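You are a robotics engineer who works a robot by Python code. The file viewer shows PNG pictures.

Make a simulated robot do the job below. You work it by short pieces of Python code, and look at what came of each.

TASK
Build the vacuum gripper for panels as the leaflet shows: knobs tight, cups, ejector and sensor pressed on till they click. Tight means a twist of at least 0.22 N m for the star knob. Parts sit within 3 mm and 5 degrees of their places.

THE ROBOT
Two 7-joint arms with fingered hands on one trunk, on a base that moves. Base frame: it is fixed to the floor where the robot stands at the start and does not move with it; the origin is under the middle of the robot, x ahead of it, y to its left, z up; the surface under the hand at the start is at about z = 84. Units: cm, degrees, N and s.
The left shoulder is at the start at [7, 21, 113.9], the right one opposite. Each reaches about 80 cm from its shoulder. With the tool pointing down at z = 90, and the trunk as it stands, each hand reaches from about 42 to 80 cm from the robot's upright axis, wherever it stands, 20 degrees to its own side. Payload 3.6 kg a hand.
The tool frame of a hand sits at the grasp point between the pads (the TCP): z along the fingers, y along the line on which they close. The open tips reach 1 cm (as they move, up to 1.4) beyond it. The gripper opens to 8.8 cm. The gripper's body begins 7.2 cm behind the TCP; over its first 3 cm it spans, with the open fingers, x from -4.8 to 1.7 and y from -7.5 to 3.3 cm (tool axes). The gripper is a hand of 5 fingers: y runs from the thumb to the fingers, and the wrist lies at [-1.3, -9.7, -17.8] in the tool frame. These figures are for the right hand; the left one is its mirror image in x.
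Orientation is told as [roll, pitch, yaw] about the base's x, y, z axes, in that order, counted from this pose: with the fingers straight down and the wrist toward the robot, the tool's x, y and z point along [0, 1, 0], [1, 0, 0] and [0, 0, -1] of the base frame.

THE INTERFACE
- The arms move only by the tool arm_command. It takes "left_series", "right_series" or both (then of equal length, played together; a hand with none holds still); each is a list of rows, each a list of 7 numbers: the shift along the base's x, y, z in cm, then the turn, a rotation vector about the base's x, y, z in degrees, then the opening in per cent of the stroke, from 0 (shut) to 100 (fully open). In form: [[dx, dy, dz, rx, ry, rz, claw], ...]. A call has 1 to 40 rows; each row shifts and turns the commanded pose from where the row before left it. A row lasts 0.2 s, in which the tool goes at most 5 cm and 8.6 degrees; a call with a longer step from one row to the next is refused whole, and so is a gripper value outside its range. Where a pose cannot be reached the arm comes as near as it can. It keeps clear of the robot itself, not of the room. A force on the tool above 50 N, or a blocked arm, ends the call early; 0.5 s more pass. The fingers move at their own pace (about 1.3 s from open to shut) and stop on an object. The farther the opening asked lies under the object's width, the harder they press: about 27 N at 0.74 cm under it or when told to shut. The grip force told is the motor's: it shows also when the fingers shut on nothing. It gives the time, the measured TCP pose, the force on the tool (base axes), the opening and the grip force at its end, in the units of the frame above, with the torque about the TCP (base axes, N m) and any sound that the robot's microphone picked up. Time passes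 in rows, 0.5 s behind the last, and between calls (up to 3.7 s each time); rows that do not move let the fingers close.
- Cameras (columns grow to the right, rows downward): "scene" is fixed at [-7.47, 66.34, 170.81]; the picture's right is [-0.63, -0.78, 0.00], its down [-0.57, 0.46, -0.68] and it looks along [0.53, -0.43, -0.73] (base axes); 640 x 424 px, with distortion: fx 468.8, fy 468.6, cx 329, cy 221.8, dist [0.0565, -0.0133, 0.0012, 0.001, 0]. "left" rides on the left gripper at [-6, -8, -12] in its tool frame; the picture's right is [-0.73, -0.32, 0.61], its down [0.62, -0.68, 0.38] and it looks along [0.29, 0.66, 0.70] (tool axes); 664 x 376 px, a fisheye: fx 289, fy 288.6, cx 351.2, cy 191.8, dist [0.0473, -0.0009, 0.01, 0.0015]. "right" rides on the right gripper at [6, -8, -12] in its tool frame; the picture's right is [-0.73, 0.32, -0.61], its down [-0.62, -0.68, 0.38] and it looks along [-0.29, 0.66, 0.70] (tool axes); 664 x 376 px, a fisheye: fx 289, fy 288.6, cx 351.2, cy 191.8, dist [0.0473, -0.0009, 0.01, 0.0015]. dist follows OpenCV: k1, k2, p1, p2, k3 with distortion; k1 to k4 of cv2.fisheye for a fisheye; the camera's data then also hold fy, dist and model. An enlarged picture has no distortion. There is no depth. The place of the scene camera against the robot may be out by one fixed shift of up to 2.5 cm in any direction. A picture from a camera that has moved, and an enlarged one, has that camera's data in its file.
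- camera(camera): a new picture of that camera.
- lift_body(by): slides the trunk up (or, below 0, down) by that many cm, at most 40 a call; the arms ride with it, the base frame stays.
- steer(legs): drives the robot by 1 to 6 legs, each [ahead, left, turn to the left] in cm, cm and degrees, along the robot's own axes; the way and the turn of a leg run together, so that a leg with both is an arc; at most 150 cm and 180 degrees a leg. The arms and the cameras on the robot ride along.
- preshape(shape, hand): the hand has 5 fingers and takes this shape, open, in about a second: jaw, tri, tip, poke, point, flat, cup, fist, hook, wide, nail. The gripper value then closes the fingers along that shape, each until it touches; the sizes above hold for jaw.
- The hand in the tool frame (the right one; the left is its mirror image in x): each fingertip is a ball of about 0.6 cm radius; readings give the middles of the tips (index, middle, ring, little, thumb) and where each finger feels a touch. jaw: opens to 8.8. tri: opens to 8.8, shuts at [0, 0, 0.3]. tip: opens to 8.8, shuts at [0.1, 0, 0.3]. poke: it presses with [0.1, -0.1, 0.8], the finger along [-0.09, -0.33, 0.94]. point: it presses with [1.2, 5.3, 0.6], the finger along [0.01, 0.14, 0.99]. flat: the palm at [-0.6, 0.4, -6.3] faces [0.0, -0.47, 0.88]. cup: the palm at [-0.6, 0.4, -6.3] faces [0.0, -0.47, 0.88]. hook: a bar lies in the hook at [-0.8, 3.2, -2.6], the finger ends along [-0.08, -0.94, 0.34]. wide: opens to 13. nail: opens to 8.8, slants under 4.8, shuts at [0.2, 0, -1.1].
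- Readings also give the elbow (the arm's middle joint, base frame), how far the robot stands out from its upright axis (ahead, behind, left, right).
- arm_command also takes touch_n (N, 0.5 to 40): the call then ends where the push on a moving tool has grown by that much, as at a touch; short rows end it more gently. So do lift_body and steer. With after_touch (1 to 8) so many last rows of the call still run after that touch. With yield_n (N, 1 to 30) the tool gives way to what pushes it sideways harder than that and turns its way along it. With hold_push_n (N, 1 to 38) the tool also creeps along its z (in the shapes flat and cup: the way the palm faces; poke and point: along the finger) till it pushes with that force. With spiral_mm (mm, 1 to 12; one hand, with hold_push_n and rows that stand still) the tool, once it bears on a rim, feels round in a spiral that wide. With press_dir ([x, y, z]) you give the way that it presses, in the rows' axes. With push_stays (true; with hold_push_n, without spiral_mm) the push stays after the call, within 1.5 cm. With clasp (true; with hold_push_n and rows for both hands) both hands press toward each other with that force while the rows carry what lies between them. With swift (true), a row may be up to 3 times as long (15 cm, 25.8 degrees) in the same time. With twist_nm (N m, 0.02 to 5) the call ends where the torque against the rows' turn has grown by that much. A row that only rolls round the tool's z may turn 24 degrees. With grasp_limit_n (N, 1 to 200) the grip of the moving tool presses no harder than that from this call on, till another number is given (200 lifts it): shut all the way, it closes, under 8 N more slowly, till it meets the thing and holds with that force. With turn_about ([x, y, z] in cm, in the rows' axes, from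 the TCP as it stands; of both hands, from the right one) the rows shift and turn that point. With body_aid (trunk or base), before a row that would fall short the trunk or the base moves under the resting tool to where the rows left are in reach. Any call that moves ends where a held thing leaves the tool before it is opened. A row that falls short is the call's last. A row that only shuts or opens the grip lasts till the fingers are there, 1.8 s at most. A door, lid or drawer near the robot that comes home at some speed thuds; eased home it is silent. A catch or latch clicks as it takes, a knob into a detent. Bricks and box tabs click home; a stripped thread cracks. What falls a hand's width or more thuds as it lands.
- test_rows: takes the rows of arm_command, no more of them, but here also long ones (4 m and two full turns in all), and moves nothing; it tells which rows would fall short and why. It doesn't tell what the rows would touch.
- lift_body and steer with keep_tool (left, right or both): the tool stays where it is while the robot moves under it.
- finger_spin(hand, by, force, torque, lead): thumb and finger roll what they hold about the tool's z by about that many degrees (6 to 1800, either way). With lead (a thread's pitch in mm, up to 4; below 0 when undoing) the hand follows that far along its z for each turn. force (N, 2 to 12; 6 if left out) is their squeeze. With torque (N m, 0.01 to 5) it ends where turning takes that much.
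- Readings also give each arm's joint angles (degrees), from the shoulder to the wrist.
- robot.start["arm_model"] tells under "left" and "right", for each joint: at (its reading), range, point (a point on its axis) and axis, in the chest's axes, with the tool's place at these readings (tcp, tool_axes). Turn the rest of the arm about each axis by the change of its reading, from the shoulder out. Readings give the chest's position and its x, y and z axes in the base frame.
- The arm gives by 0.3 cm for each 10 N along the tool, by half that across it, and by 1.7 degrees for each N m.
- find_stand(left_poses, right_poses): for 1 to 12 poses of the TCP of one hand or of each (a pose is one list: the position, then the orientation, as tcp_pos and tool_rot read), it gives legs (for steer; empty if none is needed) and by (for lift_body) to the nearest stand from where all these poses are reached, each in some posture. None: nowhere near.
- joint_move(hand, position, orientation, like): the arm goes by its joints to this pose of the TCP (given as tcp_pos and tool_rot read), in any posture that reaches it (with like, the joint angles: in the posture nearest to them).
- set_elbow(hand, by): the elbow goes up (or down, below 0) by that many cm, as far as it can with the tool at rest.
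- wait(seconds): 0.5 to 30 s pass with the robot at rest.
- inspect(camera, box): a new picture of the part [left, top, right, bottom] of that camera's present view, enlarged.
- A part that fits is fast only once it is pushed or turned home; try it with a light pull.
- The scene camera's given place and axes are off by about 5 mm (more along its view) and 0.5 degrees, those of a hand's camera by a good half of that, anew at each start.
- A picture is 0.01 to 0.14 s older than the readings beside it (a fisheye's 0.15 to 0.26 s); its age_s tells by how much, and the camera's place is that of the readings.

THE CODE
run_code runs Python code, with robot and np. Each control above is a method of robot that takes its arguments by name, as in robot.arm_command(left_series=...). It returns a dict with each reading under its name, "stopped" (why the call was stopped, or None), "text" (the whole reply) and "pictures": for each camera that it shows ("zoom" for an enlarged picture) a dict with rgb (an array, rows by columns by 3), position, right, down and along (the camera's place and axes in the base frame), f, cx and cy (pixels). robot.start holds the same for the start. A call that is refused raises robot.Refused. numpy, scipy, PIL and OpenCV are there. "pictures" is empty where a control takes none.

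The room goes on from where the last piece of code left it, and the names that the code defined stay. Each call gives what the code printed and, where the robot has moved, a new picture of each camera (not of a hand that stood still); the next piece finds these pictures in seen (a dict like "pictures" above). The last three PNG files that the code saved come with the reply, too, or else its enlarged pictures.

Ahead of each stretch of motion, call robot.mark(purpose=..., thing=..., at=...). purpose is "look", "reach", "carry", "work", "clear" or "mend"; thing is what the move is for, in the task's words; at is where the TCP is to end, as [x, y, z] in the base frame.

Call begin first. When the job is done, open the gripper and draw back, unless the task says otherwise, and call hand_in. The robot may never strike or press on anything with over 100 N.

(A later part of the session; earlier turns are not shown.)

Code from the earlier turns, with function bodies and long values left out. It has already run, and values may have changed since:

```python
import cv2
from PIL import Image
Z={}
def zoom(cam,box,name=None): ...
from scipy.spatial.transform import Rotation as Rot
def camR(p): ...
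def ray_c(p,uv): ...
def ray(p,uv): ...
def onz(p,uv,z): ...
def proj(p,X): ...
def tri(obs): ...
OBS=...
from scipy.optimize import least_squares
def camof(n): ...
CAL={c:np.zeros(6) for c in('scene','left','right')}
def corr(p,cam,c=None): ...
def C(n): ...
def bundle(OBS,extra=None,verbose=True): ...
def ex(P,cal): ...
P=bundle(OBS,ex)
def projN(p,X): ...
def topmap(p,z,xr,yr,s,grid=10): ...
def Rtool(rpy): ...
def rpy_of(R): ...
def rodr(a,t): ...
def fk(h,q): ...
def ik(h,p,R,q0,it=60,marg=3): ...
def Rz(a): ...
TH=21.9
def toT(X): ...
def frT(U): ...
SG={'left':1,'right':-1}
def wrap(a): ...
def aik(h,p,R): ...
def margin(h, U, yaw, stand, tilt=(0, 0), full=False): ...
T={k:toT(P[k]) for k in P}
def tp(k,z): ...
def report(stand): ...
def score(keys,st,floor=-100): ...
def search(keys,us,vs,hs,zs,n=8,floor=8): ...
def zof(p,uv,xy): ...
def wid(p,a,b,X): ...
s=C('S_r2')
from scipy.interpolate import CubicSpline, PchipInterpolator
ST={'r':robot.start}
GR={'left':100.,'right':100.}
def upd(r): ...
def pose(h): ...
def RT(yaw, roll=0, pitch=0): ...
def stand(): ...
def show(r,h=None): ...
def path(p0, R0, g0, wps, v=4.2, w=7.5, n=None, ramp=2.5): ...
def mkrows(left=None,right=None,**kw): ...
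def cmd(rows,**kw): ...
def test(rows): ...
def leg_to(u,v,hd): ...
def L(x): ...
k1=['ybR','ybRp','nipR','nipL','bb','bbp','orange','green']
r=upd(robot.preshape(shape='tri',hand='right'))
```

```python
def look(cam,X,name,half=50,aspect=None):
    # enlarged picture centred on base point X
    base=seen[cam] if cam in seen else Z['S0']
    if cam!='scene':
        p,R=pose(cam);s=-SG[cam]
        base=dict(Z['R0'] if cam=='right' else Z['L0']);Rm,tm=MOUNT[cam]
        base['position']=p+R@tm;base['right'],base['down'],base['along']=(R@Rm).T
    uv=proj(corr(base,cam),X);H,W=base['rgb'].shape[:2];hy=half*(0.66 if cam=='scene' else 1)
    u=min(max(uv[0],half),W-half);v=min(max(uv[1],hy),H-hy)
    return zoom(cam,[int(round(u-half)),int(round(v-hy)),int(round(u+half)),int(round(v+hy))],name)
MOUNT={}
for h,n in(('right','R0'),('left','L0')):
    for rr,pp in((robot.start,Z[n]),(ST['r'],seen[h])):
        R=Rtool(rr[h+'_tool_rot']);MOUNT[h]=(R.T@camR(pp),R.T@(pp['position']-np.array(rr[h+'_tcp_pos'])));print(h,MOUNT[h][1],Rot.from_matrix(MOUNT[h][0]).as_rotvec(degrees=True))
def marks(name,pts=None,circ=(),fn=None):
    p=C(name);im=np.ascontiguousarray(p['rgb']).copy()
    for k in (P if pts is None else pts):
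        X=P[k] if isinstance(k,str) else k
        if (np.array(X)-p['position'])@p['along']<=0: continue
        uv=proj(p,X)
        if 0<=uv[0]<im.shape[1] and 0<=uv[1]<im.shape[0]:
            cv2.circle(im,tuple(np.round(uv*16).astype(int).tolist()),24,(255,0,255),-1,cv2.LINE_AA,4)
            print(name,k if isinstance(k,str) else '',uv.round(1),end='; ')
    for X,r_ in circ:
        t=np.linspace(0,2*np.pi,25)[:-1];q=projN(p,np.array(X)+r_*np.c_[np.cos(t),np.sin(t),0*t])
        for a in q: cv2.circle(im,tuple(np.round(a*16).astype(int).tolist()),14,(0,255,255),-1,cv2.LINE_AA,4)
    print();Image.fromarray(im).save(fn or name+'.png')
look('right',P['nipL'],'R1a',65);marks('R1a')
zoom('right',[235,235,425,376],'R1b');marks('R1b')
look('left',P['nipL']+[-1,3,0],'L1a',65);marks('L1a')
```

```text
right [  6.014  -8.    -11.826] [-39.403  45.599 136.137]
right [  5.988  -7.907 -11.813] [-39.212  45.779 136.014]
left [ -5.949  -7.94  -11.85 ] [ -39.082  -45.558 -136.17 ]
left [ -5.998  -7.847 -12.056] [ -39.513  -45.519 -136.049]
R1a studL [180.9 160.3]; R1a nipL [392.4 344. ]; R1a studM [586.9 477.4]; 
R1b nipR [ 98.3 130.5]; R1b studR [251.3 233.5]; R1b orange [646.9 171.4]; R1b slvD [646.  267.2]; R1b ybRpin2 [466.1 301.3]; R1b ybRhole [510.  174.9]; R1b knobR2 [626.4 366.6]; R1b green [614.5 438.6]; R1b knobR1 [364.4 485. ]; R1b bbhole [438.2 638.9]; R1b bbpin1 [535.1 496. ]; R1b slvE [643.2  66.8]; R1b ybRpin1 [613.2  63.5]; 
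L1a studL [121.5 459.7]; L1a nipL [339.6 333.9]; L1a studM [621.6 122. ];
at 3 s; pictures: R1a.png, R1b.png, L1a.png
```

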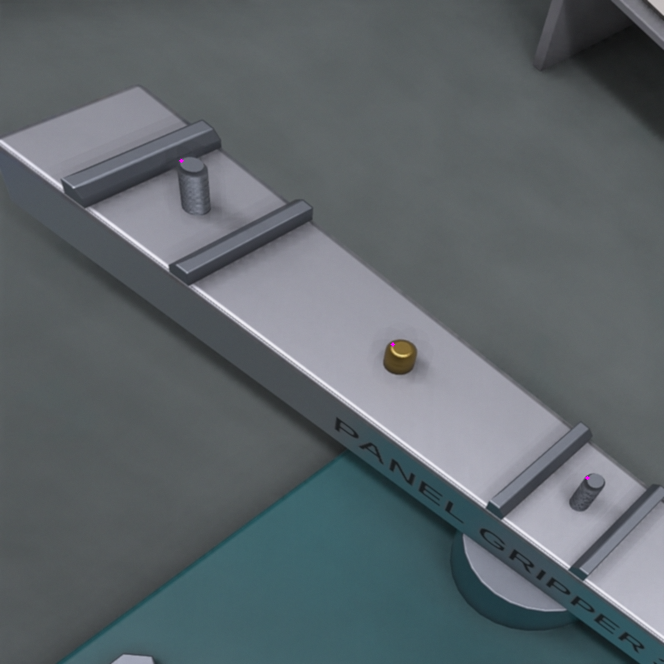

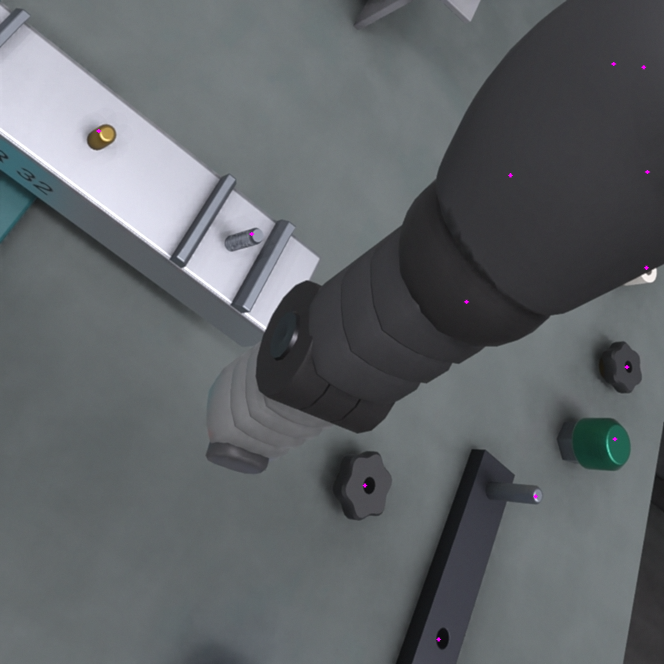

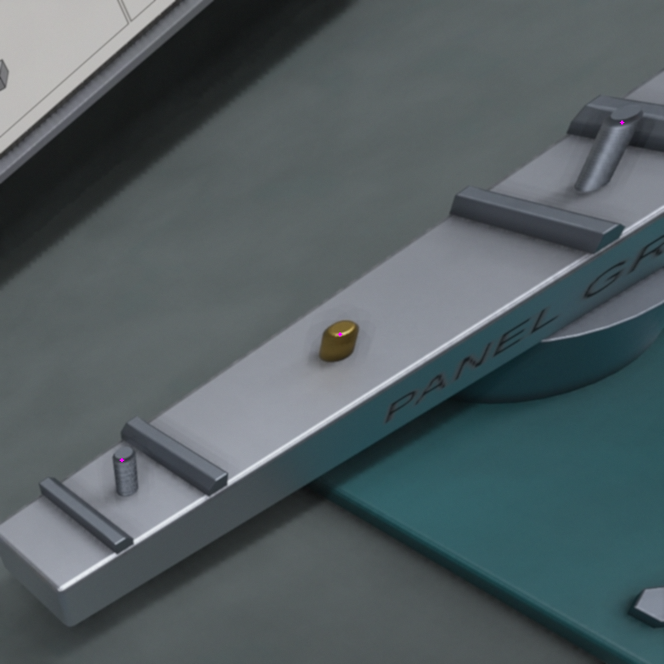

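```python
def vkey(p): return tuple(np.round(np.r_[p['position'],p['along']],3))
VC={}
def C(n):
    cam=camof(n); return corr(Z[n],cam,CAL[cam]+VC.get(vkey(Z[n]),0))
def addobs(name,d):
    for k,uv in d.items(): OBS.setdefault(k,[]).append((name,uv))
GROUPS=[['studL','studM','studR'],['nipL','nipR'],['boltL','boltR'],['slvA','slvB','slvC','slvD','slvE','slvF'],['blueA','blueB','blueC','blueD'],['redA','redB'],['knobL','knobR1','knobR2'],['ybLhole','ybRhole','bbhole'],['ybLpin1','ybLpin2','ybRpin1','ybRpin2','bbpin1','bbpin2']]
ZPRI={}
def bundle(verbose=()):
    names=list(OBS);cams=['scene','left','right'];ix={k:i for i,k in enumerate(names)}
    X0=np.array([P[k] if k in P else tri([(C(n),uv) for n,uv in OBS[k]])[0] for k in names])
    ob=[(k,n,uv) for k in names for n,uv in OBS[k]]
    vs=sorted({vkey(Z[n]) for k,n,uv in ob if n[0]!='S'});vi={v:i for i,v in enumerate(vs)}
    I=np.array([ix[k] for k,n,uv in ob]);CI=np.array([cams.index(camof(n)) for k,n,uv in ob]);VI=np.array([vi.get(vkey(Z[n]),-1) for k,n,uv in ob])
    O=np.array([Z[n]['position'] for k,n,uv in ob]);RR=np.array([camR(Z[n]) for k,n,uv in ob]);D=np.array([ray_c(Z[n],uv) for k,n,uv in ob])
    dist=np.linalg.norm(X0[I]-O,axis=1)
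    S=np.sqrt((1.0/np.array([Z[n]['f'] for k,n,uv in ob]))**2+0.0004**2+(0.02/dist)**2);nv=len(vs)
    G=[[ix[k] for k in g if k in ix] for g in GROUPS]
    def f(x):
        cal=x[:18].reshape(3,6);vc=np.vstack([x[18:18+6*nv].reshape(-1,6),np.zeros(6)]);X=x[18+6*nv:].reshape(-1,3)
        c=cal[CI]+vc[VI]
        v=Rot.from_rotvec(-c[:,3:],degrees=True).apply(np.einsum('nij,ni->nj',RR,X[I]-O)-c[:,:3]);v/=np.linalg.norm(v,axis=1)[:,None]
        r=[(np.cross(v,D)/S[:,None]).ravel(),cal[0]/np.array([1.5,1.5,1.5,.5,.5,.5]),(cal[1:]/np.array([.2,.2,.3,.3,.3,.3])).ravel(),(vc[:-1]/np.array([.07,.07,.07,.13,.13,.13])).ravel()]
        r+=[(X[g,2]-X[g,2].mean())/0.02 for g in G if g]
        r+=[np.array([(X[ix[k],2]-z)/s for k,(z,s) in ZPRI.items()]),((X-X0)/5).ravel()]
        return np.concatenate(r)
    x0=np.r_[np.concatenate([CAL[c] for c in cams]),np.concatenate([VC.get(v,np.zeros(6)) for v in vs]),X0.ravel()]
    s=least_squares(f,x0,loss='soft_l1',f_scale=2,max_nfev=30)
    for i,c in enumerate(cams): CAL[c]=s.x[6*i:6*i+6]
    for v,i in vi.items(): VC[v]=s.x[18+6*i:24+6*i]
    for k,X in zip(names,s.x[18+6*nv:].reshape(-1,3)): P[k]=X;T[k]=toT(X)
    print(CAL,round(s.cost,1),len(ob))
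    for k in names:
        e=[round(float(np.linalg.norm(proj(C(n),P[k])-uv)),1) for n,uv in OBS[k]]
        if k in verbose or max(e)>3.5: print(k,T[k],e)
OBS['green']=[('S_green',(196,157))]
addobs('R1a',{'studL':(193,163),'nipL':(402,349),'studM':(595,480)})
addobs('R1b',{'nipR':(106,133),'studR':(257,234.5),'knobR2':(629,368),'knobR1':(369,485),'bbhole':(443,639),'bbpin1':(538,495),'green':(618,444)})
addobs('L1a',{'studL':(124,454),'nipL':(342,328),'studM':(625,115)})
addobs('S_r2',{'knobR1':(235,228),'bbhole':(369,170),'bbpin1':(233,48)})
bundle(verbose=('studL','nipL','studM','nipR','studR','green','orange','knobR1','knobR2','bbhole'))
for y in(0,20,40,60):print(y,margin('right',T['green']+[0,0,-1.3],y,stand(),full=True))
for y in(45,60,75,90):print(y,margin('right',T['nipL']+[0,0,3],y,stand(),full=True))
rows=mkrows(right=[(frT([46,-50,110]),RT(20),None),(P['green']+[0,0,4.5],RT(35),70)]);print(len(rows['right_series']));test(rows)
```

```text
{'scene': array([ 0.089, -0.77 , -1.17 ,  0.232,  0.471, -0.332]), 'left': array([-0.147,  0.004,  0.01 , -0.02 , -0.12 ,  0.027]), 'right': array([-0.069, -0.052,  0.234,  0.193,  0.087, -0.129])} 10.2 77
studL [45.392  2.968 95.538] [1.2, 1.5, 0.7, 1.2, 0.6]
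nipL [45.391 -5.547 94.17 ] [1.0, 1.1, 0.5, 1.1, 0.7]
studM [ 45.423 -14.012  95.533] [0.5, 0.8, 0.9, 0.2, 0.8]
nipR [ 45.394 -22.472  94.169] [0.8, 1.5, 0.7, 0.5]
studR [ 45.462 -31.031  95.535] [0.5, 2.1, 0.7, 0.3]
orange [ 70.651 -58.867  91.268] [0.2, 1.2]
knobR2 [ 59.223 -66.501  85.956] [0.1, 0.1, 0.1]
green [ 52.729 -64.614  88.259] [1.7, 1.3]
knobR1 [ 41.959 -48.29   85.956] [0.4, 0.5]
bbhole [ 37.901 -57.364  85.046] [0.4, 0.4]
0 (np.float64(32.42438804711469), array([ 51.082,  86.461, -66.602, 111.576,  57.958, -45.813,  41.373]), array([ 11.182, -51.635,  -1.973]))
20 (np.float64(38.80570532717812), array([ 75.317,  87.023, -91.442, 105.194,  82.501, -37.778,   3.883]), array([ 11.241, -51.666,  -1.219]))
40 (np.float64(39.25010539317306), array([  91.117,   84.303, -107.75 ,   96.678,  109.802,  -40.989,  -36.091]), array([ 12.727, -51.431,  -0.782]))
60 (np.float64(28.592544946787825), array([  91.637,   79.356, -108.669,   86.873,  126.278,  -52.407,  -65.85 ]), array([ 15.306, -50.818,  -0.701]))
45 (np.float64(22.313247771357624), array([ 104.528,   -0.687, -101.98 ,   96.283,   68.988,  -57.292,   66.495]), array([ 36.687, -17.947,   7.094]))
60 (np.float64(25.568581615545924), array([ 99.839,   2.569, -98.166,  94.794,  73.918, -52.609,  44.763]), array([ 37.268, -19.657,   4.847]))
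75 (np.float64(27.07727880973769), array([ 94.698,   4.077, -93.284,  91.091,  82.916, -51.606,  19.72 ]), array([ 37.591, -20.443,   2.355]))
90 (np.float64(26.437789007717527), array([ 94.398,   3.438, -93.343,  85.346,  98.313, -50.498,  -6.127]), array([ 37.593, -20.099,   2.19 ]))
16
test: right hand would fall short: row 12, 13, 14, 15, 16 (row 12: joint 7 at its end (1 is at the shoulder); short by 0.6 cm and 1.0 degrees; another posture of the arm reaches the last pose; with body_aid the robot looks for a place from which the rows are in reach)
right fingertips at the last pose, as now bent (base frame): [[75.0, -35.8, 92.6], [76.2, -36.5, 92.5], [74.3, -42.0, 97.0], [75.1, -42.6, 97.5], [70.2, -44.5, 92.6]]
at 3 s; pictures: scene
```

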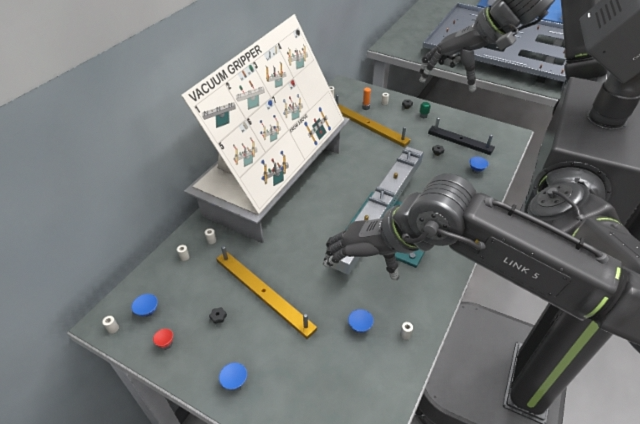

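```python
def chestT():
    r=ST['r'];return np.array(r['chest position']),Rot.from_matrix(np.array(r['chest axes']).T).as_matrix()
mg,q1,el=margin('right',[52.7,-64.6,99],30,stand(),full=True);print(mg,q1,el)
c0,Rc=chestT();q0=np.array(ST['r']['right_joint angles'])
for t in np.linspace(0,1,11):
    pp,RR,pts,axs=fk('right',q0+(q1-q0)*t);print(round(t,1),toT(c0+Rc@pp),'wrist',toT(c0+Rc@pts[5]),'z',Rz(-TH)@Rc@RR[:,2])
```

```text
38.53029298508369 [ -7.85  108.47   -2.131 103.638 118.513 -40.628 -20.785] [ 11.103 -50.315   9.121]
0.0 [ 37.447 -22.346 122.332] wrist [ 27.88  -24.248 140.121] z [-0.001  0.    -1.   ]
0.1 [ 32.258 -18.298 122.799] wrist [ 33.223 -28.727 140.174] z [-0.522  0.423 -0.74 ]
0.2 [ 31.493 -17.891 129.513] wrist [ 39.129 -34.479 138.35 ] z [-0.727  0.677 -0.112]
0.3 [ 37.539 -22.223 136.771] wrist [ 44.384 -41.185 134.499] z [-0.484  0.7    0.525]
0.4 [ 48.065 -30.78  139.303] wrist [ 47.884 -48.395 129.24 ] z [0.055 0.523 0.851]
0.5 [ 58.361 -41.722 135.333] wrist [ 49.093 -55.55  123.738] z [0.603 0.245 0.759]
0.6 [ 64.629 -52.633 126.704] wrist [ 48.266 -62.024 119.245] z [ 0.933 -0.018  0.36 ]
0.7 [ 65.784 -61.337 116.817] wrist [ 46.36  -67.187 116.606] z [ 0.972 -0.183 -0.148]
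0.8 [ 63.062 -66.409 108.403] wrist [ 44.658 -70.487 115.904] z [ 0.771 -0.219 -0.598]
0.9 [ 58.456 -67.29  102.539] wrist [ 44.262 -71.53  116.4  ] z [ 0.42  -0.143 -0.896]
1.0 [ 53.359 -64.18   99.019] wrist [ 45.626 -70.143 116.801] z [-0.001 -0.    -1.   ]
at 3 s; pictures: none, as the robot has not moved
```

```python
def postures(h,U,R,st=None):
    c0,Rc=chestT();a=aik(h,Rc.T@(frT(U)-c0),Rc.T@R);return a
Q,mg,el,W=postures('right',[52.7,-64.6,98],RT(30))
ref=np.array([80,85,-95,103,90,-38,-5]);i=np.argmin(np.abs(Q-ref).sum(1));q1=Q[i];print(q1,mg[i],el[i])
pa=[]
for t in np.linspace(0,1,11):
    pp,RR,pts,axs=fk('right',q0+(q1-q0)*t);pa.append(toT(c0+Rc@pp))
pa=np.array(pa);print(pa)
if not np.any((pa[:,0]>58)&(pa[:,1]>-48)) and pa[:,2].min()>95:
    X=frT([52.7,-64.6,98]);robot.mark(purpose='reach',thing='green sensor',at=L(X))
    r=upd(robot.joint_move(hand='right',position=L(X),orientation=L(rpy_of(RT(30))),like=L(q1)));show(r,'right')
    look('right',P['green'],'R2a',60);marks('R2a')
    zoom('right',[120,0,400,250],'R2b');marks('R2b')
```

```text
[ 166.734   89.332 -163.9    104.646   99.566  -56.361  -13.667] -16.900231003115152 [  9.898 -51.848   0.493]
[[ 37.447 -22.346 122.332]
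 [ 36.44  -20.941 123.147]
 [ 37.196 -19.717 127.362]
 [ 40.812 -20.804 133.743]
 [ 47.092 -25.858 139.783]
 [ 54.57  -35.021 142.574]
 [ 61.096 -46.579 140.032]
 [ 64.676 -57.555 131.897]
 [ 64.208 -64.979 119.993]
 [ 59.813 -67.201 107.572]
 [ 52.687 -64.614  98.   ]]
at 3 s; pictures: none, as the robot has not moved
```

```python
for i in np.argsort(-mg)[:14]: print(Q[i].round(0),round(mg[i]),el[i].round(0))
```

```text
[ -5. 108.  -7. 105. 118. -39. -22.] 39 [ 11. -50.   9.]
[ -3. 102.  -4. 105. 111. -45. -18.] 36 [ 10. -51.   6.]
[ -7. 114.  -9. 105. 127. -34. -27.] 33 [ 11. -49.  11.]
[ -1.  96.  -1. 105. 105. -50. -15.] 31 [ 10. -52.   3.]
[ -9. 119. -12. 105. -42.  30. 145.] 27 [ 12. -48.  14.]
[ -9. 119. -12. 105. 138. -30. -35.] 26 [ 12. -48.  14.]
[-13.  91.  16. 105. 100. -56. -14.] 25 [ 10. -52.   0.]
[-12. 125. -15. 105. -28.  26. 134.] 22 [ 13. -47.  16.]
[ -7. 114.  -9. 105. -53.  34. 153.] 19 [ 11. -49.  11.]
[  8.  85.   0. 105.  95. -62. -13.] 19 [ 10. -52.  -2.]
[-15. 131. -17. 105. -11.  24. 121.] 16 [ 14. -45.  18.]
[ 135.    5.  132.  105.  -96.  -61. -124.] 15 [ 30. -26.  20.]
[135.   5. 132. 105.  84.  61.  56.] 15 [ 30. -26.  20.]
[ 131.    2.  127.  105.  -91.  -67. -124.] 14 [ 31. -24.  19.]
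at 3 s; pictures: none, as the robot has not moved
```

```python
PSI=np.radians(np.arange(0,360,2.5))
Ut=[52.7,-64.6,97];Rt=RT(45)
Q,mg,el,W=postures('right',Ut,Rt)
ok=(Q[:,0]>40)&(Q[:,2]<-40)&(Q[:,5]<0);i=np.argmax(np.where(ok,mg,-99));q1=Q[i];print(q1,mg[i],el[i])
pa=[]
for t in np.linspace(0,1,11):
    pp,RR,pts,axs=fk('right',q0+(q1-q0)*t);pa.append(toT(c0+Rc@pp))
pa=np.array(pa);print(pa)
if mg[i]>20 and not np.any((pa[:,0]>60)&(pa[:,1]>-44)) and pa[:,2].min()>95:
    X=frT(Ut);robot.mark(purpose='reach',thing='green sensor',at=L(X))
    r=upd(robot.joint_move(hand='right',position=L(X),orientation=L(rpy_of(Rt)),like=L(q1)));show(r,'right')
    look('right',P['green'],'R2a',60);marks('R2a')
    zoom('right',[120,0,400,250],'R2b');marks('R2b')
```

```text
[ 114.798   86.979 -114.381   97.949  112.228  -58.933  -36.342] 22.067131517361233 [ 11.284 -51.676   0.698]
[[ 37.447 -22.346 122.332]
 [ 34.844 -19.317 122.871]
 [ 34.542 -17.01  127.709]
 [ 38.366 -17.434 134.675]
 [ 46.22  -21.887 140.371]
 [ 56.013 -30.268 141.646]
 [ 64.538 -40.989 137.003]
 [ 68.888 -51.563 127.254]
 [ 67.689 -59.616 115.137]
 [ 61.573 -63.867 104.124]
 [ 52.687 -64.619  97.006]]
at 3 s; pictures: none, as the robot has not moved
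```

```python
Ut=[52.7,-64.6,96];Q,mg,el,W=postures('right',Ut,Rt)
ok=(Q[:,0]>40)&(Q[:,0]<100)&(Q[:,2]<-40)&(Q[:,5]<0);i=np.argmax(np.where(ok,mg,-99));q1=Q[i];print(q1,mg[i],el[i])
BOARD=np.array([[66.4+14.6*a,-35+42*b,95.5+26*a] for a in np.linspace(0,1,15) for b in np.linspace(0,1,22)])
pa=np.array([toT(c0+Rc@fk('right',q0+(q1-q0)*t)[0]) for t in np.linspace(0,1,21)])
dmin=np.linalg.norm(pa[:,None]-BOARD[None],axis=2).min();print(dmin,pa[:,2].min())
if mg[i]>15 and dmin>15 and pa[:,2].min()>95:
    X=frT(Ut);robot.mark(purpose='reach',thing='green sensor',at=L(X))
    r=upd(robot.joint_move(hand='right',position=L(X),orientation=L(rpy_of(Rt)),like=L(q1)));show(r,'right')
    look('right',P['green'],'R2a',60);marks('R2a')
    zoom('right',[120,0,400,250],'R2b');marks('R2b')
```

```text
[ 66.869  87.008 -66.052  97.972 109.702 -59.67  -36.007] 21.33025613197647 [ 11.288 -51.678  -0.585]
17.748101899320627 96.00983903261846
right T [ 52.831 -64.672  96.03 ] rpy [-0.  -0.1 44.9] F [-0.1, -0.1, -0.2] M [0.05, -0.03, 0.0] w 8.63 g 0.0 q [68.6, 87.2, -67.6, 98.2, 109.9, -59.6, -35.9]
  t 7.0 stopped: None []
R2a knobR2 [643.4 332.8]; R2a green [365.2 289.8]; 
R2b slvD [645.  606.8]; R2b ybRpin2 [391.5 311.4]; R2b ybRhole [554.8 426.2]; R2b green [446.9 648.6]; R2b knobR1 [ 76.5 302.2]; R2b bbpin1 [244.4 488.9];
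at 7 s; pictures: scene, right, R2a.png, R2b.png
```

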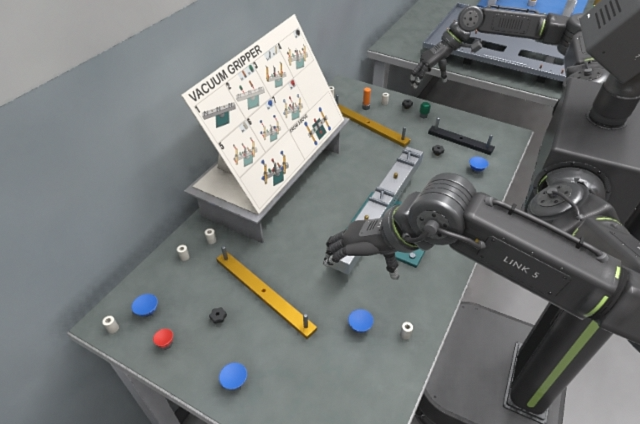

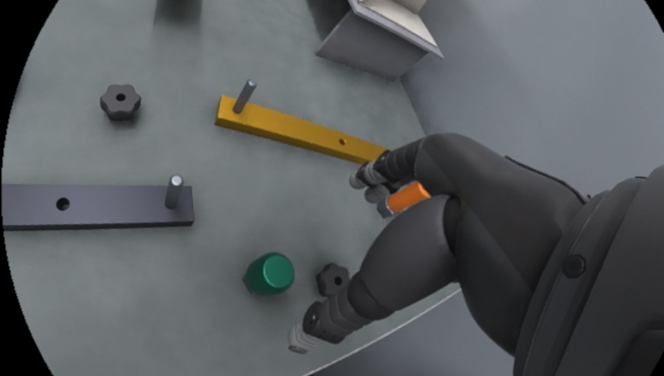

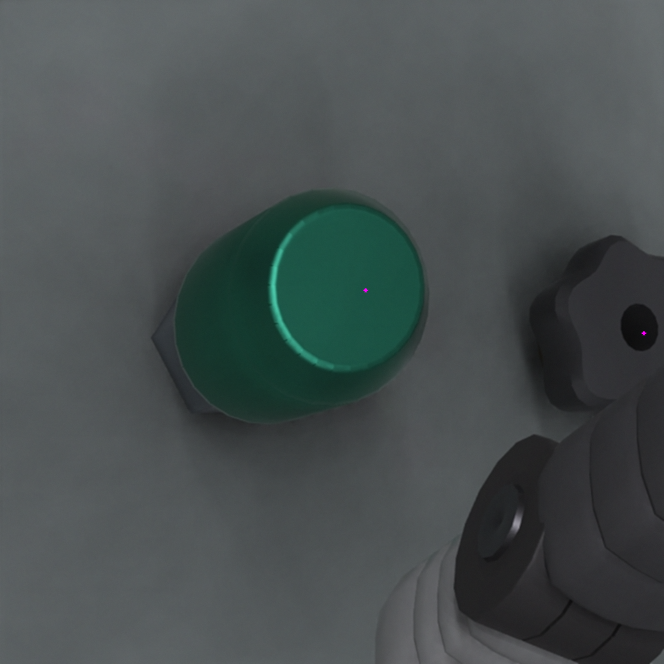

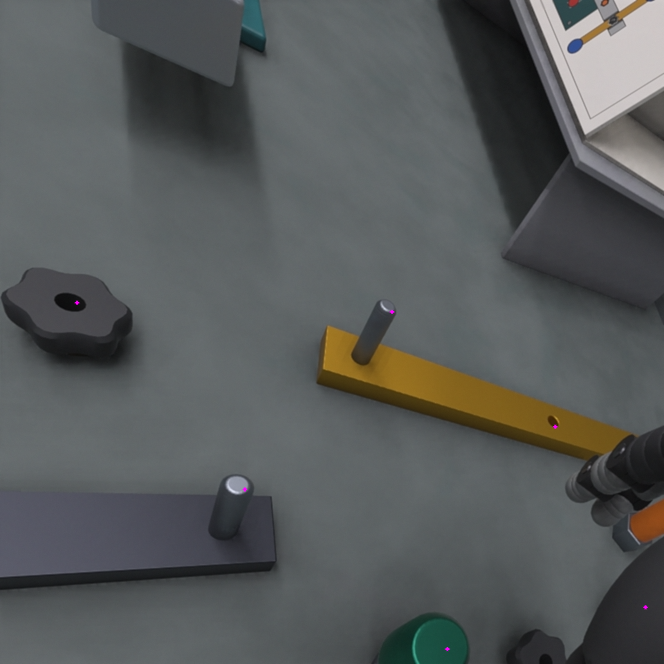

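```python
addobs('R2a',{'green':(348,287),'knobR2':(639,327)})
addobs('R2b',{'knobR1':(69,302),'ybRpin2':(387,305.5),'ybRhole':(553,421),'bbpin1':(237,484)})
Z['R2']=seen['right'];addobs('R2',{'bbhole':(63,204)})
look('scene',P['green'],'S3',53)
bundle(verbose=('studL','nipL','nipR','green','orange','knobR1','knobR2','bbhole','bbpin1','bbpin2','ybRhole','ybRpin2'))
g=P['green'];marks('R2a',['green'],[(g,1.1),(g-[0,0,0.6],1.5),(g-[0,0,2.9],1.5),(g-[0,0,4.6],1.25)])
marks('S3',['green'],[(g,1.1),(g-[0,0,0.6],1.5),(g-[0,0,2.9],1.5),(g-[0,0,4.6],1.25)])
```

```text
{'scene': array([ 0.026, -0.936, -1.181,  0.126,  0.529, -0.3  ]), 'left': array([-0.125, -0.006,  0.024, -0.023, -0.088,  0.1  ]), 'right': array([-0.03 , -0.034,  0.311,  0.067, -0.027, -0.047])} 12.8 84
studL [45.362  2.941 95.484] [1.1, 1.5, 0.9, 1.2, 0.6]
nipL [45.346 -5.574 94.113] [1.0, 1.1, 0.6, 1.1, 0.7]
nipR [ 45.319 -22.486  94.112] [0.8, 1.3, 0.7, 0.5]
bbpin2 [ 29.559 -56.769  89.32 ] [0.1, 0.1]
orange [ 70.497 -58.811  91.195] [0.2, 1.2]
ybRpin2 [ 52.984 -48.086  89.32 ] [0.5, 1.4, 0.1]
ybRhole [ 65.874 -50.96   85.069] [0.6, 0.4, 0.4]
knobR2 [ 59.116 -66.435  85.88 ] [0.9, 0.8, 1.1, 0.9]
green [ 52.514 -64.551  88.151] [3.7, 0.5, 0.9]
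knobR1 [ 41.825 -48.299  85.875] [0.9, 0.3, 0.9]
bbhole [ 37.768 -57.247  85.064] [0.3, 1.1, 0.5]
bbpin1 [ 45.965 -57.623  89.32 ] [0.6, 0.5, 0.1]
R2a green [348.8 286.8]; 
S3 green [323.8 210.5];
at 7 s; pictures: R2a.png, S3.png
```

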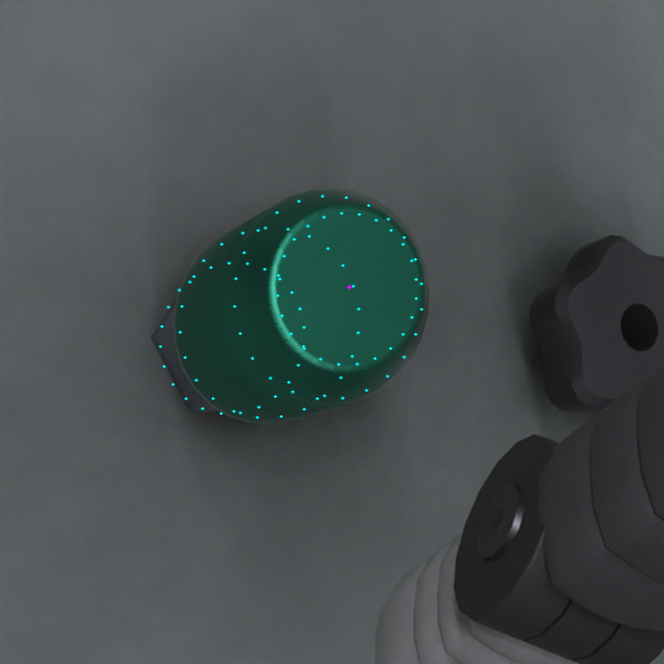

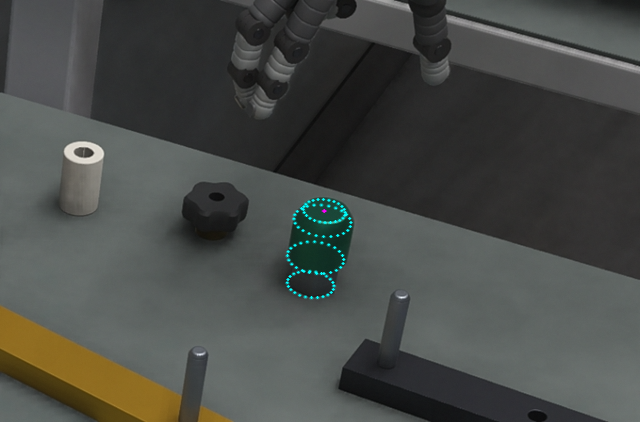

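```python
def still(g,n=1): return [[0,0,0,0,0,0,float(g)] for _ in range(n)]
X=P['green']+[0,0,-1.25]
robot.mark(purpose='reach',thing='green sensor',at=L(X))
rows=mkrows(right=[(X+[0,0,3],RT(45),66),(X,None,58)],v=3)
rows['right_series']+=still(58)+still(0)
test(rows)
r=cmd(rows,touch_n=None) if False else cmd(rows)
print(r['right_fingertips']);print(r['text'])
look('right',P['green']-[0,0,2],'R4',70);look('scene',P['green'],'S4',53)
```

```text
test: every row is in reach
right fingertips at the last pose, as now bent (base frame): [[73.9, -35.5, 86.7], [75.2, -36.0, 86.6], [74.4, -41.6, 91.6], [75.2, -42.1, 92.1], [70.7, -44.9, 86.8]]
right T [ 52.299 -64.653  86.83 ] rpy [-0.  -0.1 44.9] F [0.6, -1.2, 0.0] M [-0.03, 0.02, 0.0] w 2.11 g 26.7 q [58.9, 85.7, -73.3, 96.4, 111.4, -45.7, -43.3]
  t 10.6 stopped: None ["right joints allow a turn about the tool's z of: [90.0, -50.0]", 'right_touch: [[0.7, 1.47, 0.3], [-0.62, 1.48, 0.41], -, -, [0.07, -1.43, 0.18]]']
[[0.7, 1.69, 0.27], [-0.63, 1.8, 0.31], [-2.14, -0.52, -5.14], [-3.03, -0.68, -5.69], [0.08, -1.89, 0.22]]
time_s: 10.6
left_tcp_pos: [23.89, 32.7, 113.92]
left_tool_rot: [-0.1, 0.1, 25.7]
left_wrist_force: [0.6, 0.2, 0.7]
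left_mean force: [0.0, -0.22, -0.03]
left_ft_torque: [0.02, 0.02, 0.02]
left_width: 8.81
left_grip_force: 0.0
left_shape: jaw
left_fingertips: [[-0.48, 4.9, 0.27], [0.84, 5.0, 0.28], [2.33, 5.01, -0.02], [3.57, 4.81, -1.64], [0.01, -5.03, 0.11]]
left_joint angles: [51.0, 125.0, -33.6, 117.8, 115.5, -61.9, 6.7]
left_elbow: [-11.55, 17.55, 126.09]
right_tcp_pos: [72.64, -40.48, 86.83]
right_tool_rot: [0.0, -0.1, 66.8]
right_wrist_force: [0.6, -1.2, 0.0]
right_mean force: [0.03, 0.27, 0.02]
right_ft_torque: [-0.03, 0.02, 0.0]
right_width: 2.11
right_grip_force: 26.7
right_shape: tri
right_fingertips: [[0.7, 1.69, 0.27], [-0.63, 1.8, 0.31], [-2.14, -0.52, -5.14], [-3.03, -0.68, -5.69], [0.08, -1.89, 0.22]]
right_touch: [[0.7, 1.47, 0.3], [-0.62, 1.48, 0.41], -, -, [0.07, -1.43, 0.18]]
right_joint angles: [58.9, 85.7, -73.3, 96.4, 111.4, -45.7, -43.3]
right_elbow: [45.14, -64.58, 111.84]
right joints allow a turn about the tool's z of: [90.0, -50.0]
trunk travel left (down, up): [-67.5, 26.5]
robot x, y, heading: [12.17, -23.43, 25.5]
stands out: [51.5, 26.7, 54.5, 57.7]
chest position: [12.63, -23.14, 113.87]
chest axes: [[0.9011, 0.4336, -0.0012], [-0.4336, 0.9011, 0.0002], [0.0011, 0.0003, 1.0]]
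at 11 s; pictures: scene, right, 050_zoom.png, 051_zoom.png
```

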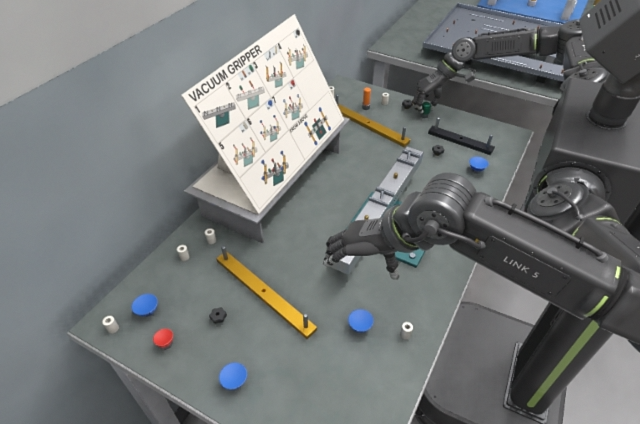

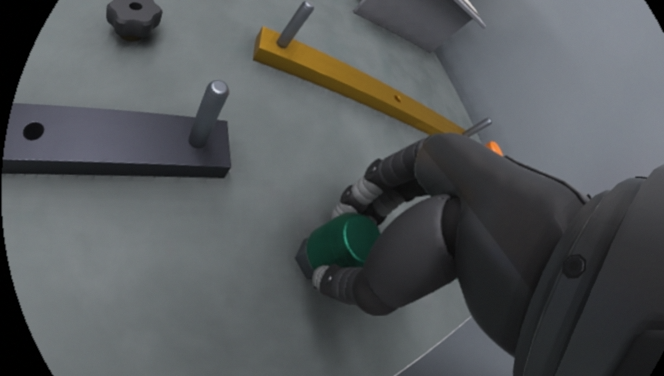

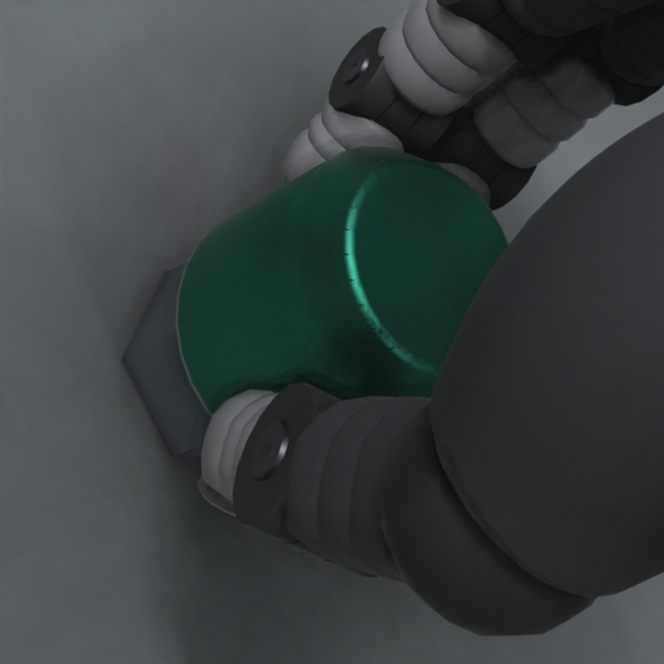

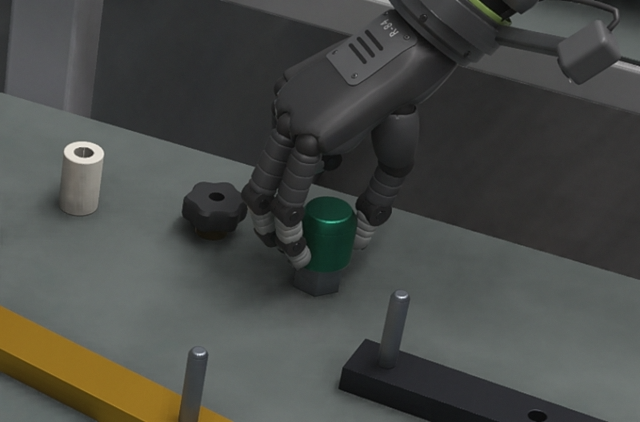

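```python
CP={'right':[X.copy(),RT(45)],'left':list(pose('left'))}
CP['right'][0]=(CP['right'][0]+2*pose('right')[0])/3
MS={'left':[],'right':[]}
def mkrows(left=None,right=None,**kw):
    W={h:w_ for h,w_ in(('left',left),('right',right)) if w_}
    rows={h:path(*CP[h],GR[h],W[h],**kw) for h in W}
    N=max(len(x) for x in rows.values())
    for h in rows:
        if len(rows[h])<N: kk=dict(kw);kk['n']=N;rows[h]=path(*CP[h],GR[h],W[h],**kk)
    return {h+'_series':rows[h] for h in rows}
def sync(h): CP[h]=list(pose(h))
def cmd(rows,**kw):
    r=upd(robot.arm_command(**rows,**kw))
    for k in rows:
        h=k.split('_')[0];GR[h]=rows[k][-1][6];p,R=CP[h];p=p.copy()
        for x in rows[k]: p=p+x[:3];R=Rot.from_rotvec(x[3:6],degrees=True).as_matrix()@R
        pm,Rm=pose(h);e=pm-p;er=Rot.from_matrix(Rm@R.T).as_rotvec(degrees=True)
        if r['stopped'] or 'hold_push_n' in kw or 'yield_n' in kw or np.linalg.norm(e)>0.5 or np.linalg.norm(er)>1.5: CP[h]=[pm,Rm];print('resync',toT(e),er)
        else: CP[h]=[p+0.25*e,Rot.from_rotvec(0.25*er,degrees=True).as_matrix()@R];print('dev',toT(e),er)
    show(r,list(rows)[0].split('_')[0] if len(rows)==1 else None); return r
def show(r,h=None):
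    for hh in ([h] if h else ['left','right']):
        p=np.array(r[hh+'_tcp_pos']);R=Rtool(r[hh+'_tool_rot'])
        print(hh,'T',toT(p),'rpy',rpy_of(Rz(-TH)@R).round(1),'F',r[hh+'_wrist_force'],'Fm',r.get(hh+'_mean force'),'M',r[hh+'_ft_torque'],'w',r[hh+'_width'],'g',r[hh+'_grip_force'],'q',r[hh+'_joint angles'],'touch',r.get(hh+'_touch'))
    print('  t',r['time_s'],'stopped:',r['stopped'],[l for l in r['text'].split('\n') if not l.startswith(('left_','right_','time_s','trunk','robot x','stands','chest'))])
def test(rows):
    r=robot.test_rows(**rows);t=r['text'].split('\n');ok='every row is in reach' in r['text']
    print('test:',len(list(rows.values())[0]),[l for l in t if 'fingertips at' not in l]);return ok
def go(left=None,right=None,tail=0,v=4.2,w=7.5,**kw):
    rows=mkrows(left,right,v=v,w=w)
    for k in rows: rows[k]+=still(rows[k][-1][6],tail)
    if not test(rows): raise RuntimeError('rows fall short; nothing moved')
    return cmd(rows,**kw)
def handcam(h,name):
    # the picture's camera, placed by the tracked tool pose and the mean mount
    p,R=pose(h);pp=Z[name];MS[h].append((R.T@camR(pp),R.T@(pp['position']-p)))
    MOUNT[h]=(Rot.from_matrix([m[0] for m in MS[h]]).mean().as_matrix(),np.mean([m[1] for m in MS[h]],0))
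def toolcam(h,name):
    q=dict(Z[name]);Rm,tm=MOUNT[h];q['position']=tm;q['right'],q['down'],q['along']=Rm.T;return corr(q,h)
for h,n in(('right','R0'),('left','L0')):
    R=Rtool(robot.start[h+'_tool_rot']);MS[h].append((R.T@camR(Z[n]),R.T@(Z[n]['position']-np.array(robot.start[h+'_tcp_pos']))));MS[h].append(MOUNT[h])
handcam('right','R4')
X=P['nipL']+[0,0,5.5];R1=RT(70);X=X-R1@np.array([0.04,0.1,0])
robot.mark(purpose='carry',thing='green sensor',at=L(X-[0,0,3.6]))
p=CP['right'][0]
r=go(right=[(p+[0,0,5],None,0),(frT([50,-47,100]),RT(55),0),(frT([46,-16,101.5]),R1,0),(X,R1,0)])
look('right',P['nipL']+[0,0,2],'R5',65);handcam('right','R5');marks('R5',['nipL'])
look('left',P['nipL']+[0,0,2],'L5',45);handcam('left','L5');marks('L5',['nipL'])
look('scene',P['nipL']+[0,0,2],'S5',53);marks('S5',['nipL']);print(MOUNT)
```

```text
test: 19 ['every row is in reach']
dev [-0.049  0.189  0.257] [-0.203  0.093  0.1  ]
right T [45.3   -5.493 99.87 ] rpy [ 0.1  0.2 70.1] F [-0.8, 0.4, -0.6] Fm None M [0.05, -0.02, 0.01] w 2.14 g 26.8 q [88.7, 4.4, -81.3, 94.8, 73.7, -64.9, 26.3] touch [[0.54, 1.49, 0.27], [-0.65, 1.48, 0.32], None, None, [-0.09, -1.49, 0.32]]
  t 15.6 stopped: None ["right joints allow a turn about the tool's z of: [80.0, -70.0]"]
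R5 nipL [276.4 329.9]; 
L5 nipL [251.8 424.8]; 
S5 nipL [318.4 245.7]; 
{'right': (array([[-0.726, -0.624, -0.29 ],
       [ 0.322, -0.681,  0.657],
       [-0.608,  0.384,  0.695]]), array([  5.936,  -7.932, -11.856])), 'left': (array([[-0.726,  0.623,  0.291],
       [-0.323, -0.682,  0.656],
       [ 0.607,  0.382,  0.697]]), array([ -5.988,  -7.911, -12.   ]))}
at 16 s; pictures: scene, right, R5.png, L5.png, S5.png
```

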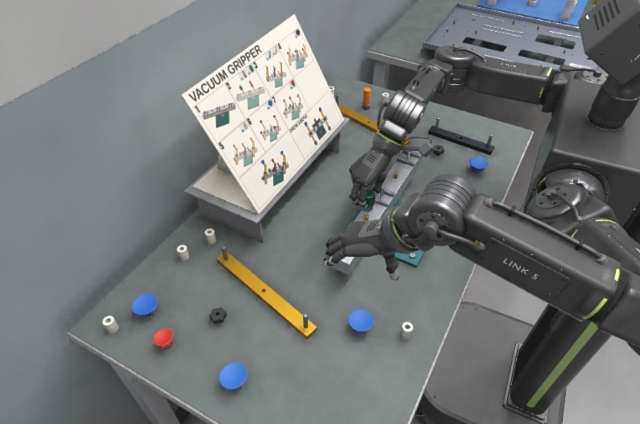

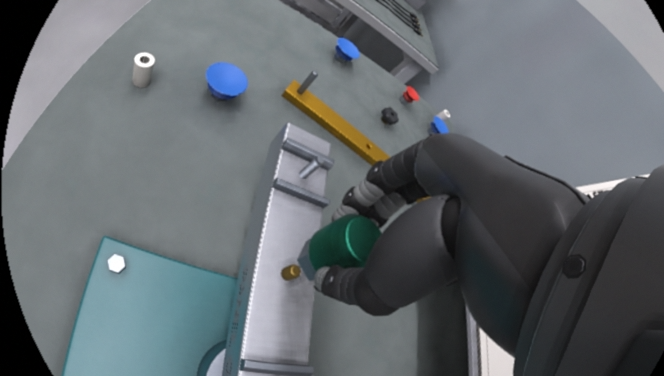

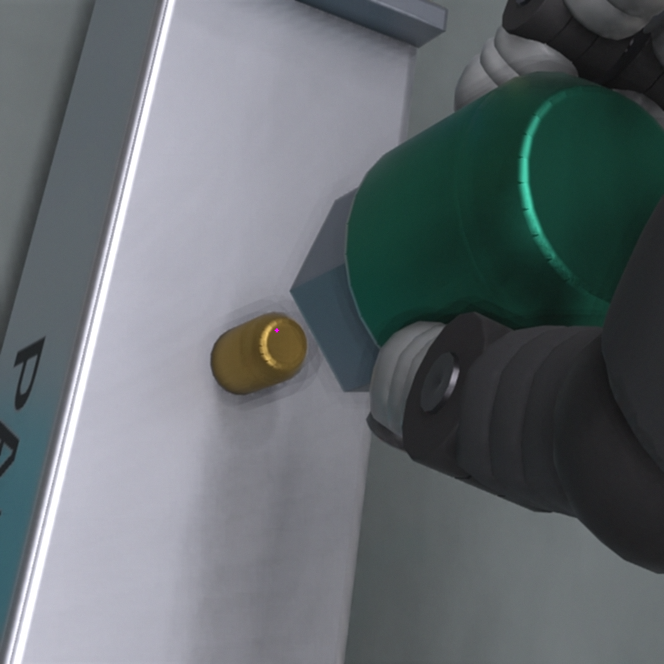

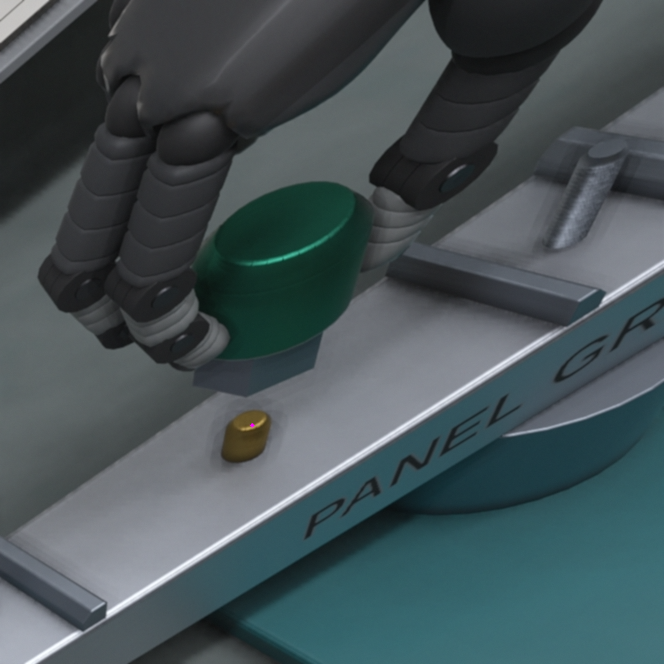

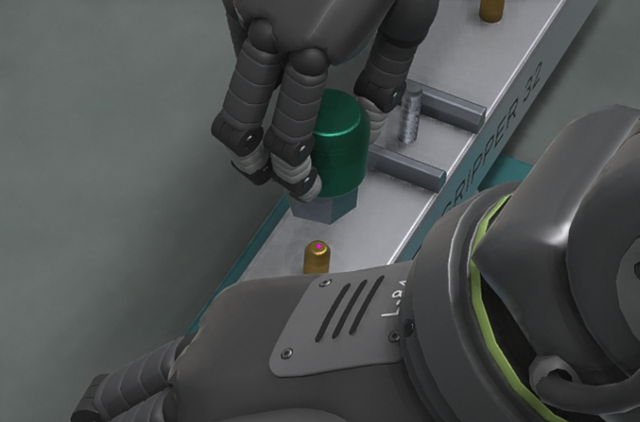

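```python
addobs('R5',{'nipL':(285,345)});addobs('L5',{'nipL':(252,420),'studM':(607,149)});addobs('S5',{'nipL':(318.5,245.5),'studM':(414,92)})
Z['R5f']=seen['right'];addobs('R5f',{'boltL':(117,264),'studL':(329,164)})
bundle(verbose=('studL','nipL','studM','nipR','studR'))
def fitpart(feats,X0,dims,sig=(0.5,0.5,0.3),tilt_sig=2.0,cam=None,pr=True):
    # feats: (picture, kind, dim key, points); dims: key->(dz,r,sig_dz,sig_r); X0: bottom centre guess (base)
    keys=list(dims);cam=cam or C
    rays=[(kind,key,[ray(cam(n),uv) for uv in pts]) for n,kind,key,pts in feats]
    def f(x):
        R=Rot.from_rotvec([x[3],x[4],0],degrees=True).as_matrix();r=[]
        for kind,key,rs in rays:
            j=keys.index(key);dz,rad=x[6+2*j:8+2*j]
            for o,d in rs:
                o=R.T@(o-x[:3]);d=R.T@d;s=0.015+0.0004*np.linalg.norm(o)
                if kind=='s':
                    r.append((abs(o[0]*d[1]-o[1]*d[0])/np.hypot(d[0],d[1])-rad)/s);continue
                q=(o+d*(dz-o[2])/d[2])[:2]
                if kind=='c': r.append((np.linalg.norm(q)-rad)/s)
                elif kind=='p': r+=list(q/s)
                elif kind=='h':
                    a=np.radians(x[5]+60*np.round((np.degrees(np.arctan2(q[1],q[0]))-x[5])/60));r+=list((q-rad*np.array([np.cos(a),np.sin(a)]))/s)
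        r+=list((x[:3]-X0)/sig)+list(x[3:5]/tilt_sig)+[x[5]/1e4]
        for j,k in enumerate(keys): r+=[(x[6+2*j]-dims[k][0])/dims[k][2],(x[7+2*j]-dims[k][1])/dims[k][3]]
        return np.array(r)
    ss=[least_squares(f,np.r_[X0,0,0,a,np.ravel([dims[k][:2] for k in keys])],loss='soft_l1',f_scale=2) for a in((0,20,40) if any(k[1]=='h' for k in feats) else (0,))]
    s=min(ss,key=lambda s:s.cost);x=s.x
    if pr: print('part bottom',toT(x[:3]),'tilt(T)',toT([x[3],x[4],0])[:2],{k:x[6+2*j:8+2*j].round(2) for j,k in enumerate(keys)},'cost',round(s.cost,1))
    return x
GD={'hex':(0,1.27,0.001,0.1),'skirt':(1.4,1.56,0.15,0.05),'top':(4.3,1.15,0.15,0.08)}
F5=[('R5','h','hex',[(291,291),(343,391),(335,202)]),('R5','c','top',[(521,170),(530,122),(560,93),(535,235),(580,285)]),('R5','c','skirt',[(346,250),(355,195),(360,315),(378,345)]),
('L5','h','hex',[(193,385),(248,396),(315,366)]),('L5','c','top',[(215,250),(240,264),(300,254),(340,230),(355,205),(330,183),(270,195)]),('L5','c','skirt',[(225,359),(270,356),(320,336)]),
('S5','h','hex',[(291,214),(329,224),(357,206)]),('S5','c','skirt',[(330,198),(350,191),(363,176)])]
p,R=pose('right')
for sel in('RLS','R','L','LS'):
    x=fitpart([f for f in F5 if f[0][0] in sel],P['nipL']+[0,0,2.65],GD,sig=(.5,.5,.15));print(sel,'vs nipple',toT(x[:3]-P['nipL']),'in tool',R.T@(x[:3]-p),'in CP',CP['right'][1].T@(x[:3]-CP['right'][0]))
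```

```text
{'scene': array([-0.189, -1.058, -0.999,  0.09 ,  0.572, -0.265]), 'left': array([-0.143, -0.057,  0.165,  0.027, -0.125,  0.185]), 'right': array([-0.048, -0.172,  0.447,  0.06 , -0.038, -0.035])} 32.8 91
studL [45.555  2.936 95.453] [2.2, 0.8, 1.3, 1.7, 0.6, 8.0]
nipL [45.477 -5.544 94.11 ] [1.3, 1.2, 0.7, 1.0, 1.0, 1.1, 0.6, 0.8]
studM [ 45.504 -14.002  95.448] [0.9, 0.8, 0.3, 0.3, 0.5, 1.8, 4.4]
nipR [ 45.451 -22.436  94.109] [0.8, 1.0, 0.8, 0.5]
studR [ 45.505 -30.98   95.45 ] [0.4, 2.3, 0.4, 0.4]
green [ 52.582 -64.398  88.174] [3.7, 0.4, 0.9]
part bottom [45.521 -5.413 96.81 ] tilt(T) [-1.947 -0.476] {'hex': array([-0.  ,  1.39]), 'skirt': array([1.66, 1.57]), 'top': array([4.51, 1.19])} cost 25.1
RLS vs nipple [0.044 0.131 2.7  ] in tool [-0.185  0.161  3.06 ] in CP [-0.098  0.274  2.867]
part bottom [45.463 -5.41  96.817] tilt(T) [-2.55   0.639] {'hex': array([-0.  ,  1.37]), 'skirt': array([1.58, 1.54]), 'top': array([4.39, 1.17])} cost 3.7
R vs nipple [-0.014  0.133  2.707] in tool [-0.13   0.144  3.052] in CP [-0.043  0.256  2.859]
part bottom [45.567 -5.372 96.8  ] tilt(T) [-0.252  0.439] {'hex': array([-0. ,  1.4]), 'skirt': array([1.55, 1.56]), 'top': array([4.41, 1.21])} cost 5.0
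L vs nipple [0.09  0.171 2.69 ] in tool [-0.216  0.215  3.069] in CP [-0.128  0.328  2.877]
part bottom [45.601 -5.425 96.761] tilt(T) [-0.413  0.483] {'hex': array([-0.  ,  1.41]), 'skirt': array([1.53, 1.55]), 'top': array([4.4 , 1.21])} cost 9.6
LS vs nipple [0.124 0.118 2.651] in tool [-0.265  0.177  3.108] in CP [-0.178  0.289  2.915]
at 16 s; pictures: none, as the robot has not moved
```

```python
OBS['studL']=[o for o in OBS['studL'] if o[0]!='R5f'];OBS['studM']=[o for o in OBS['studM'] if o[0]!='S5']
def descend(h,d,slow,step=0.2,touch=4,R=None,**kw):
    # shift by d (base), then go on down by 'slow' in short rows
    rows=mkrows(**{h:[(CP[h][0]+np.array(d)*[1,1,0.5],R,None),(CP[h][0]+d,R,None)]},v=0.6,w=2,ramp=1.0)
    rows[h+'_series']+=[[0,0,-step,0,0,0,GR[h]] for _ in range(int(round(slow/step)))]
    if not test(rows): raise RuntimeError('short')
    return cmd(rows,touch_n=touch,**kw)
d=frT([-0.06,-0.14,-2.3])
robot.mark(purpose='carry',thing='green sensor',at=L(CP['right'][0]+d-[0,0,1.6]))
z0=pose('right')[0][2]
r=descend('right',d,1.8);print('bottom z',96.8+r['right_tcp_pos'][2]-z0)
look('left',P['nipL']+[0,0,1],'L6',45)
```

```text
test: 14 ['every row is in reach']
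resync [0.094 0.242 0.283] [ 0.044  0.177 -0.225]
right T [45.371 -5.532 95.86 ] rpy [ 0.2  0.  69.8] F [-0.8, 2.8, -2.2] Fm None M [0.08, 0.02, -0.16] w 2.1 g 26.3 q [84.5, 5.2, -84.2, 95.9, 68.9, -62.1, 27.3] touch [[0.47, 1.63, 0.37], [-0.52, 1.75, 0.45], None, None, [-0.06, -1.42, 0.23]]
  t 19.2 stopped: stopped in row 14 (right hand): the force on the tool changed by as much as was asked; the commanded pose now lies on the row's line, as far along as the tool got ["right joints allow a turn about the tool's z of: [80.0, -70.0]", 'heard: snap', "stopped in row 14 (right hand): the force on the tool changed by as much as was asked; the commanded pose now lies on the row's line, as far along as the tool got"]
bottom z 92.78999999999999
at 19 s; pictures: scene, right, 061_zoom.png
```

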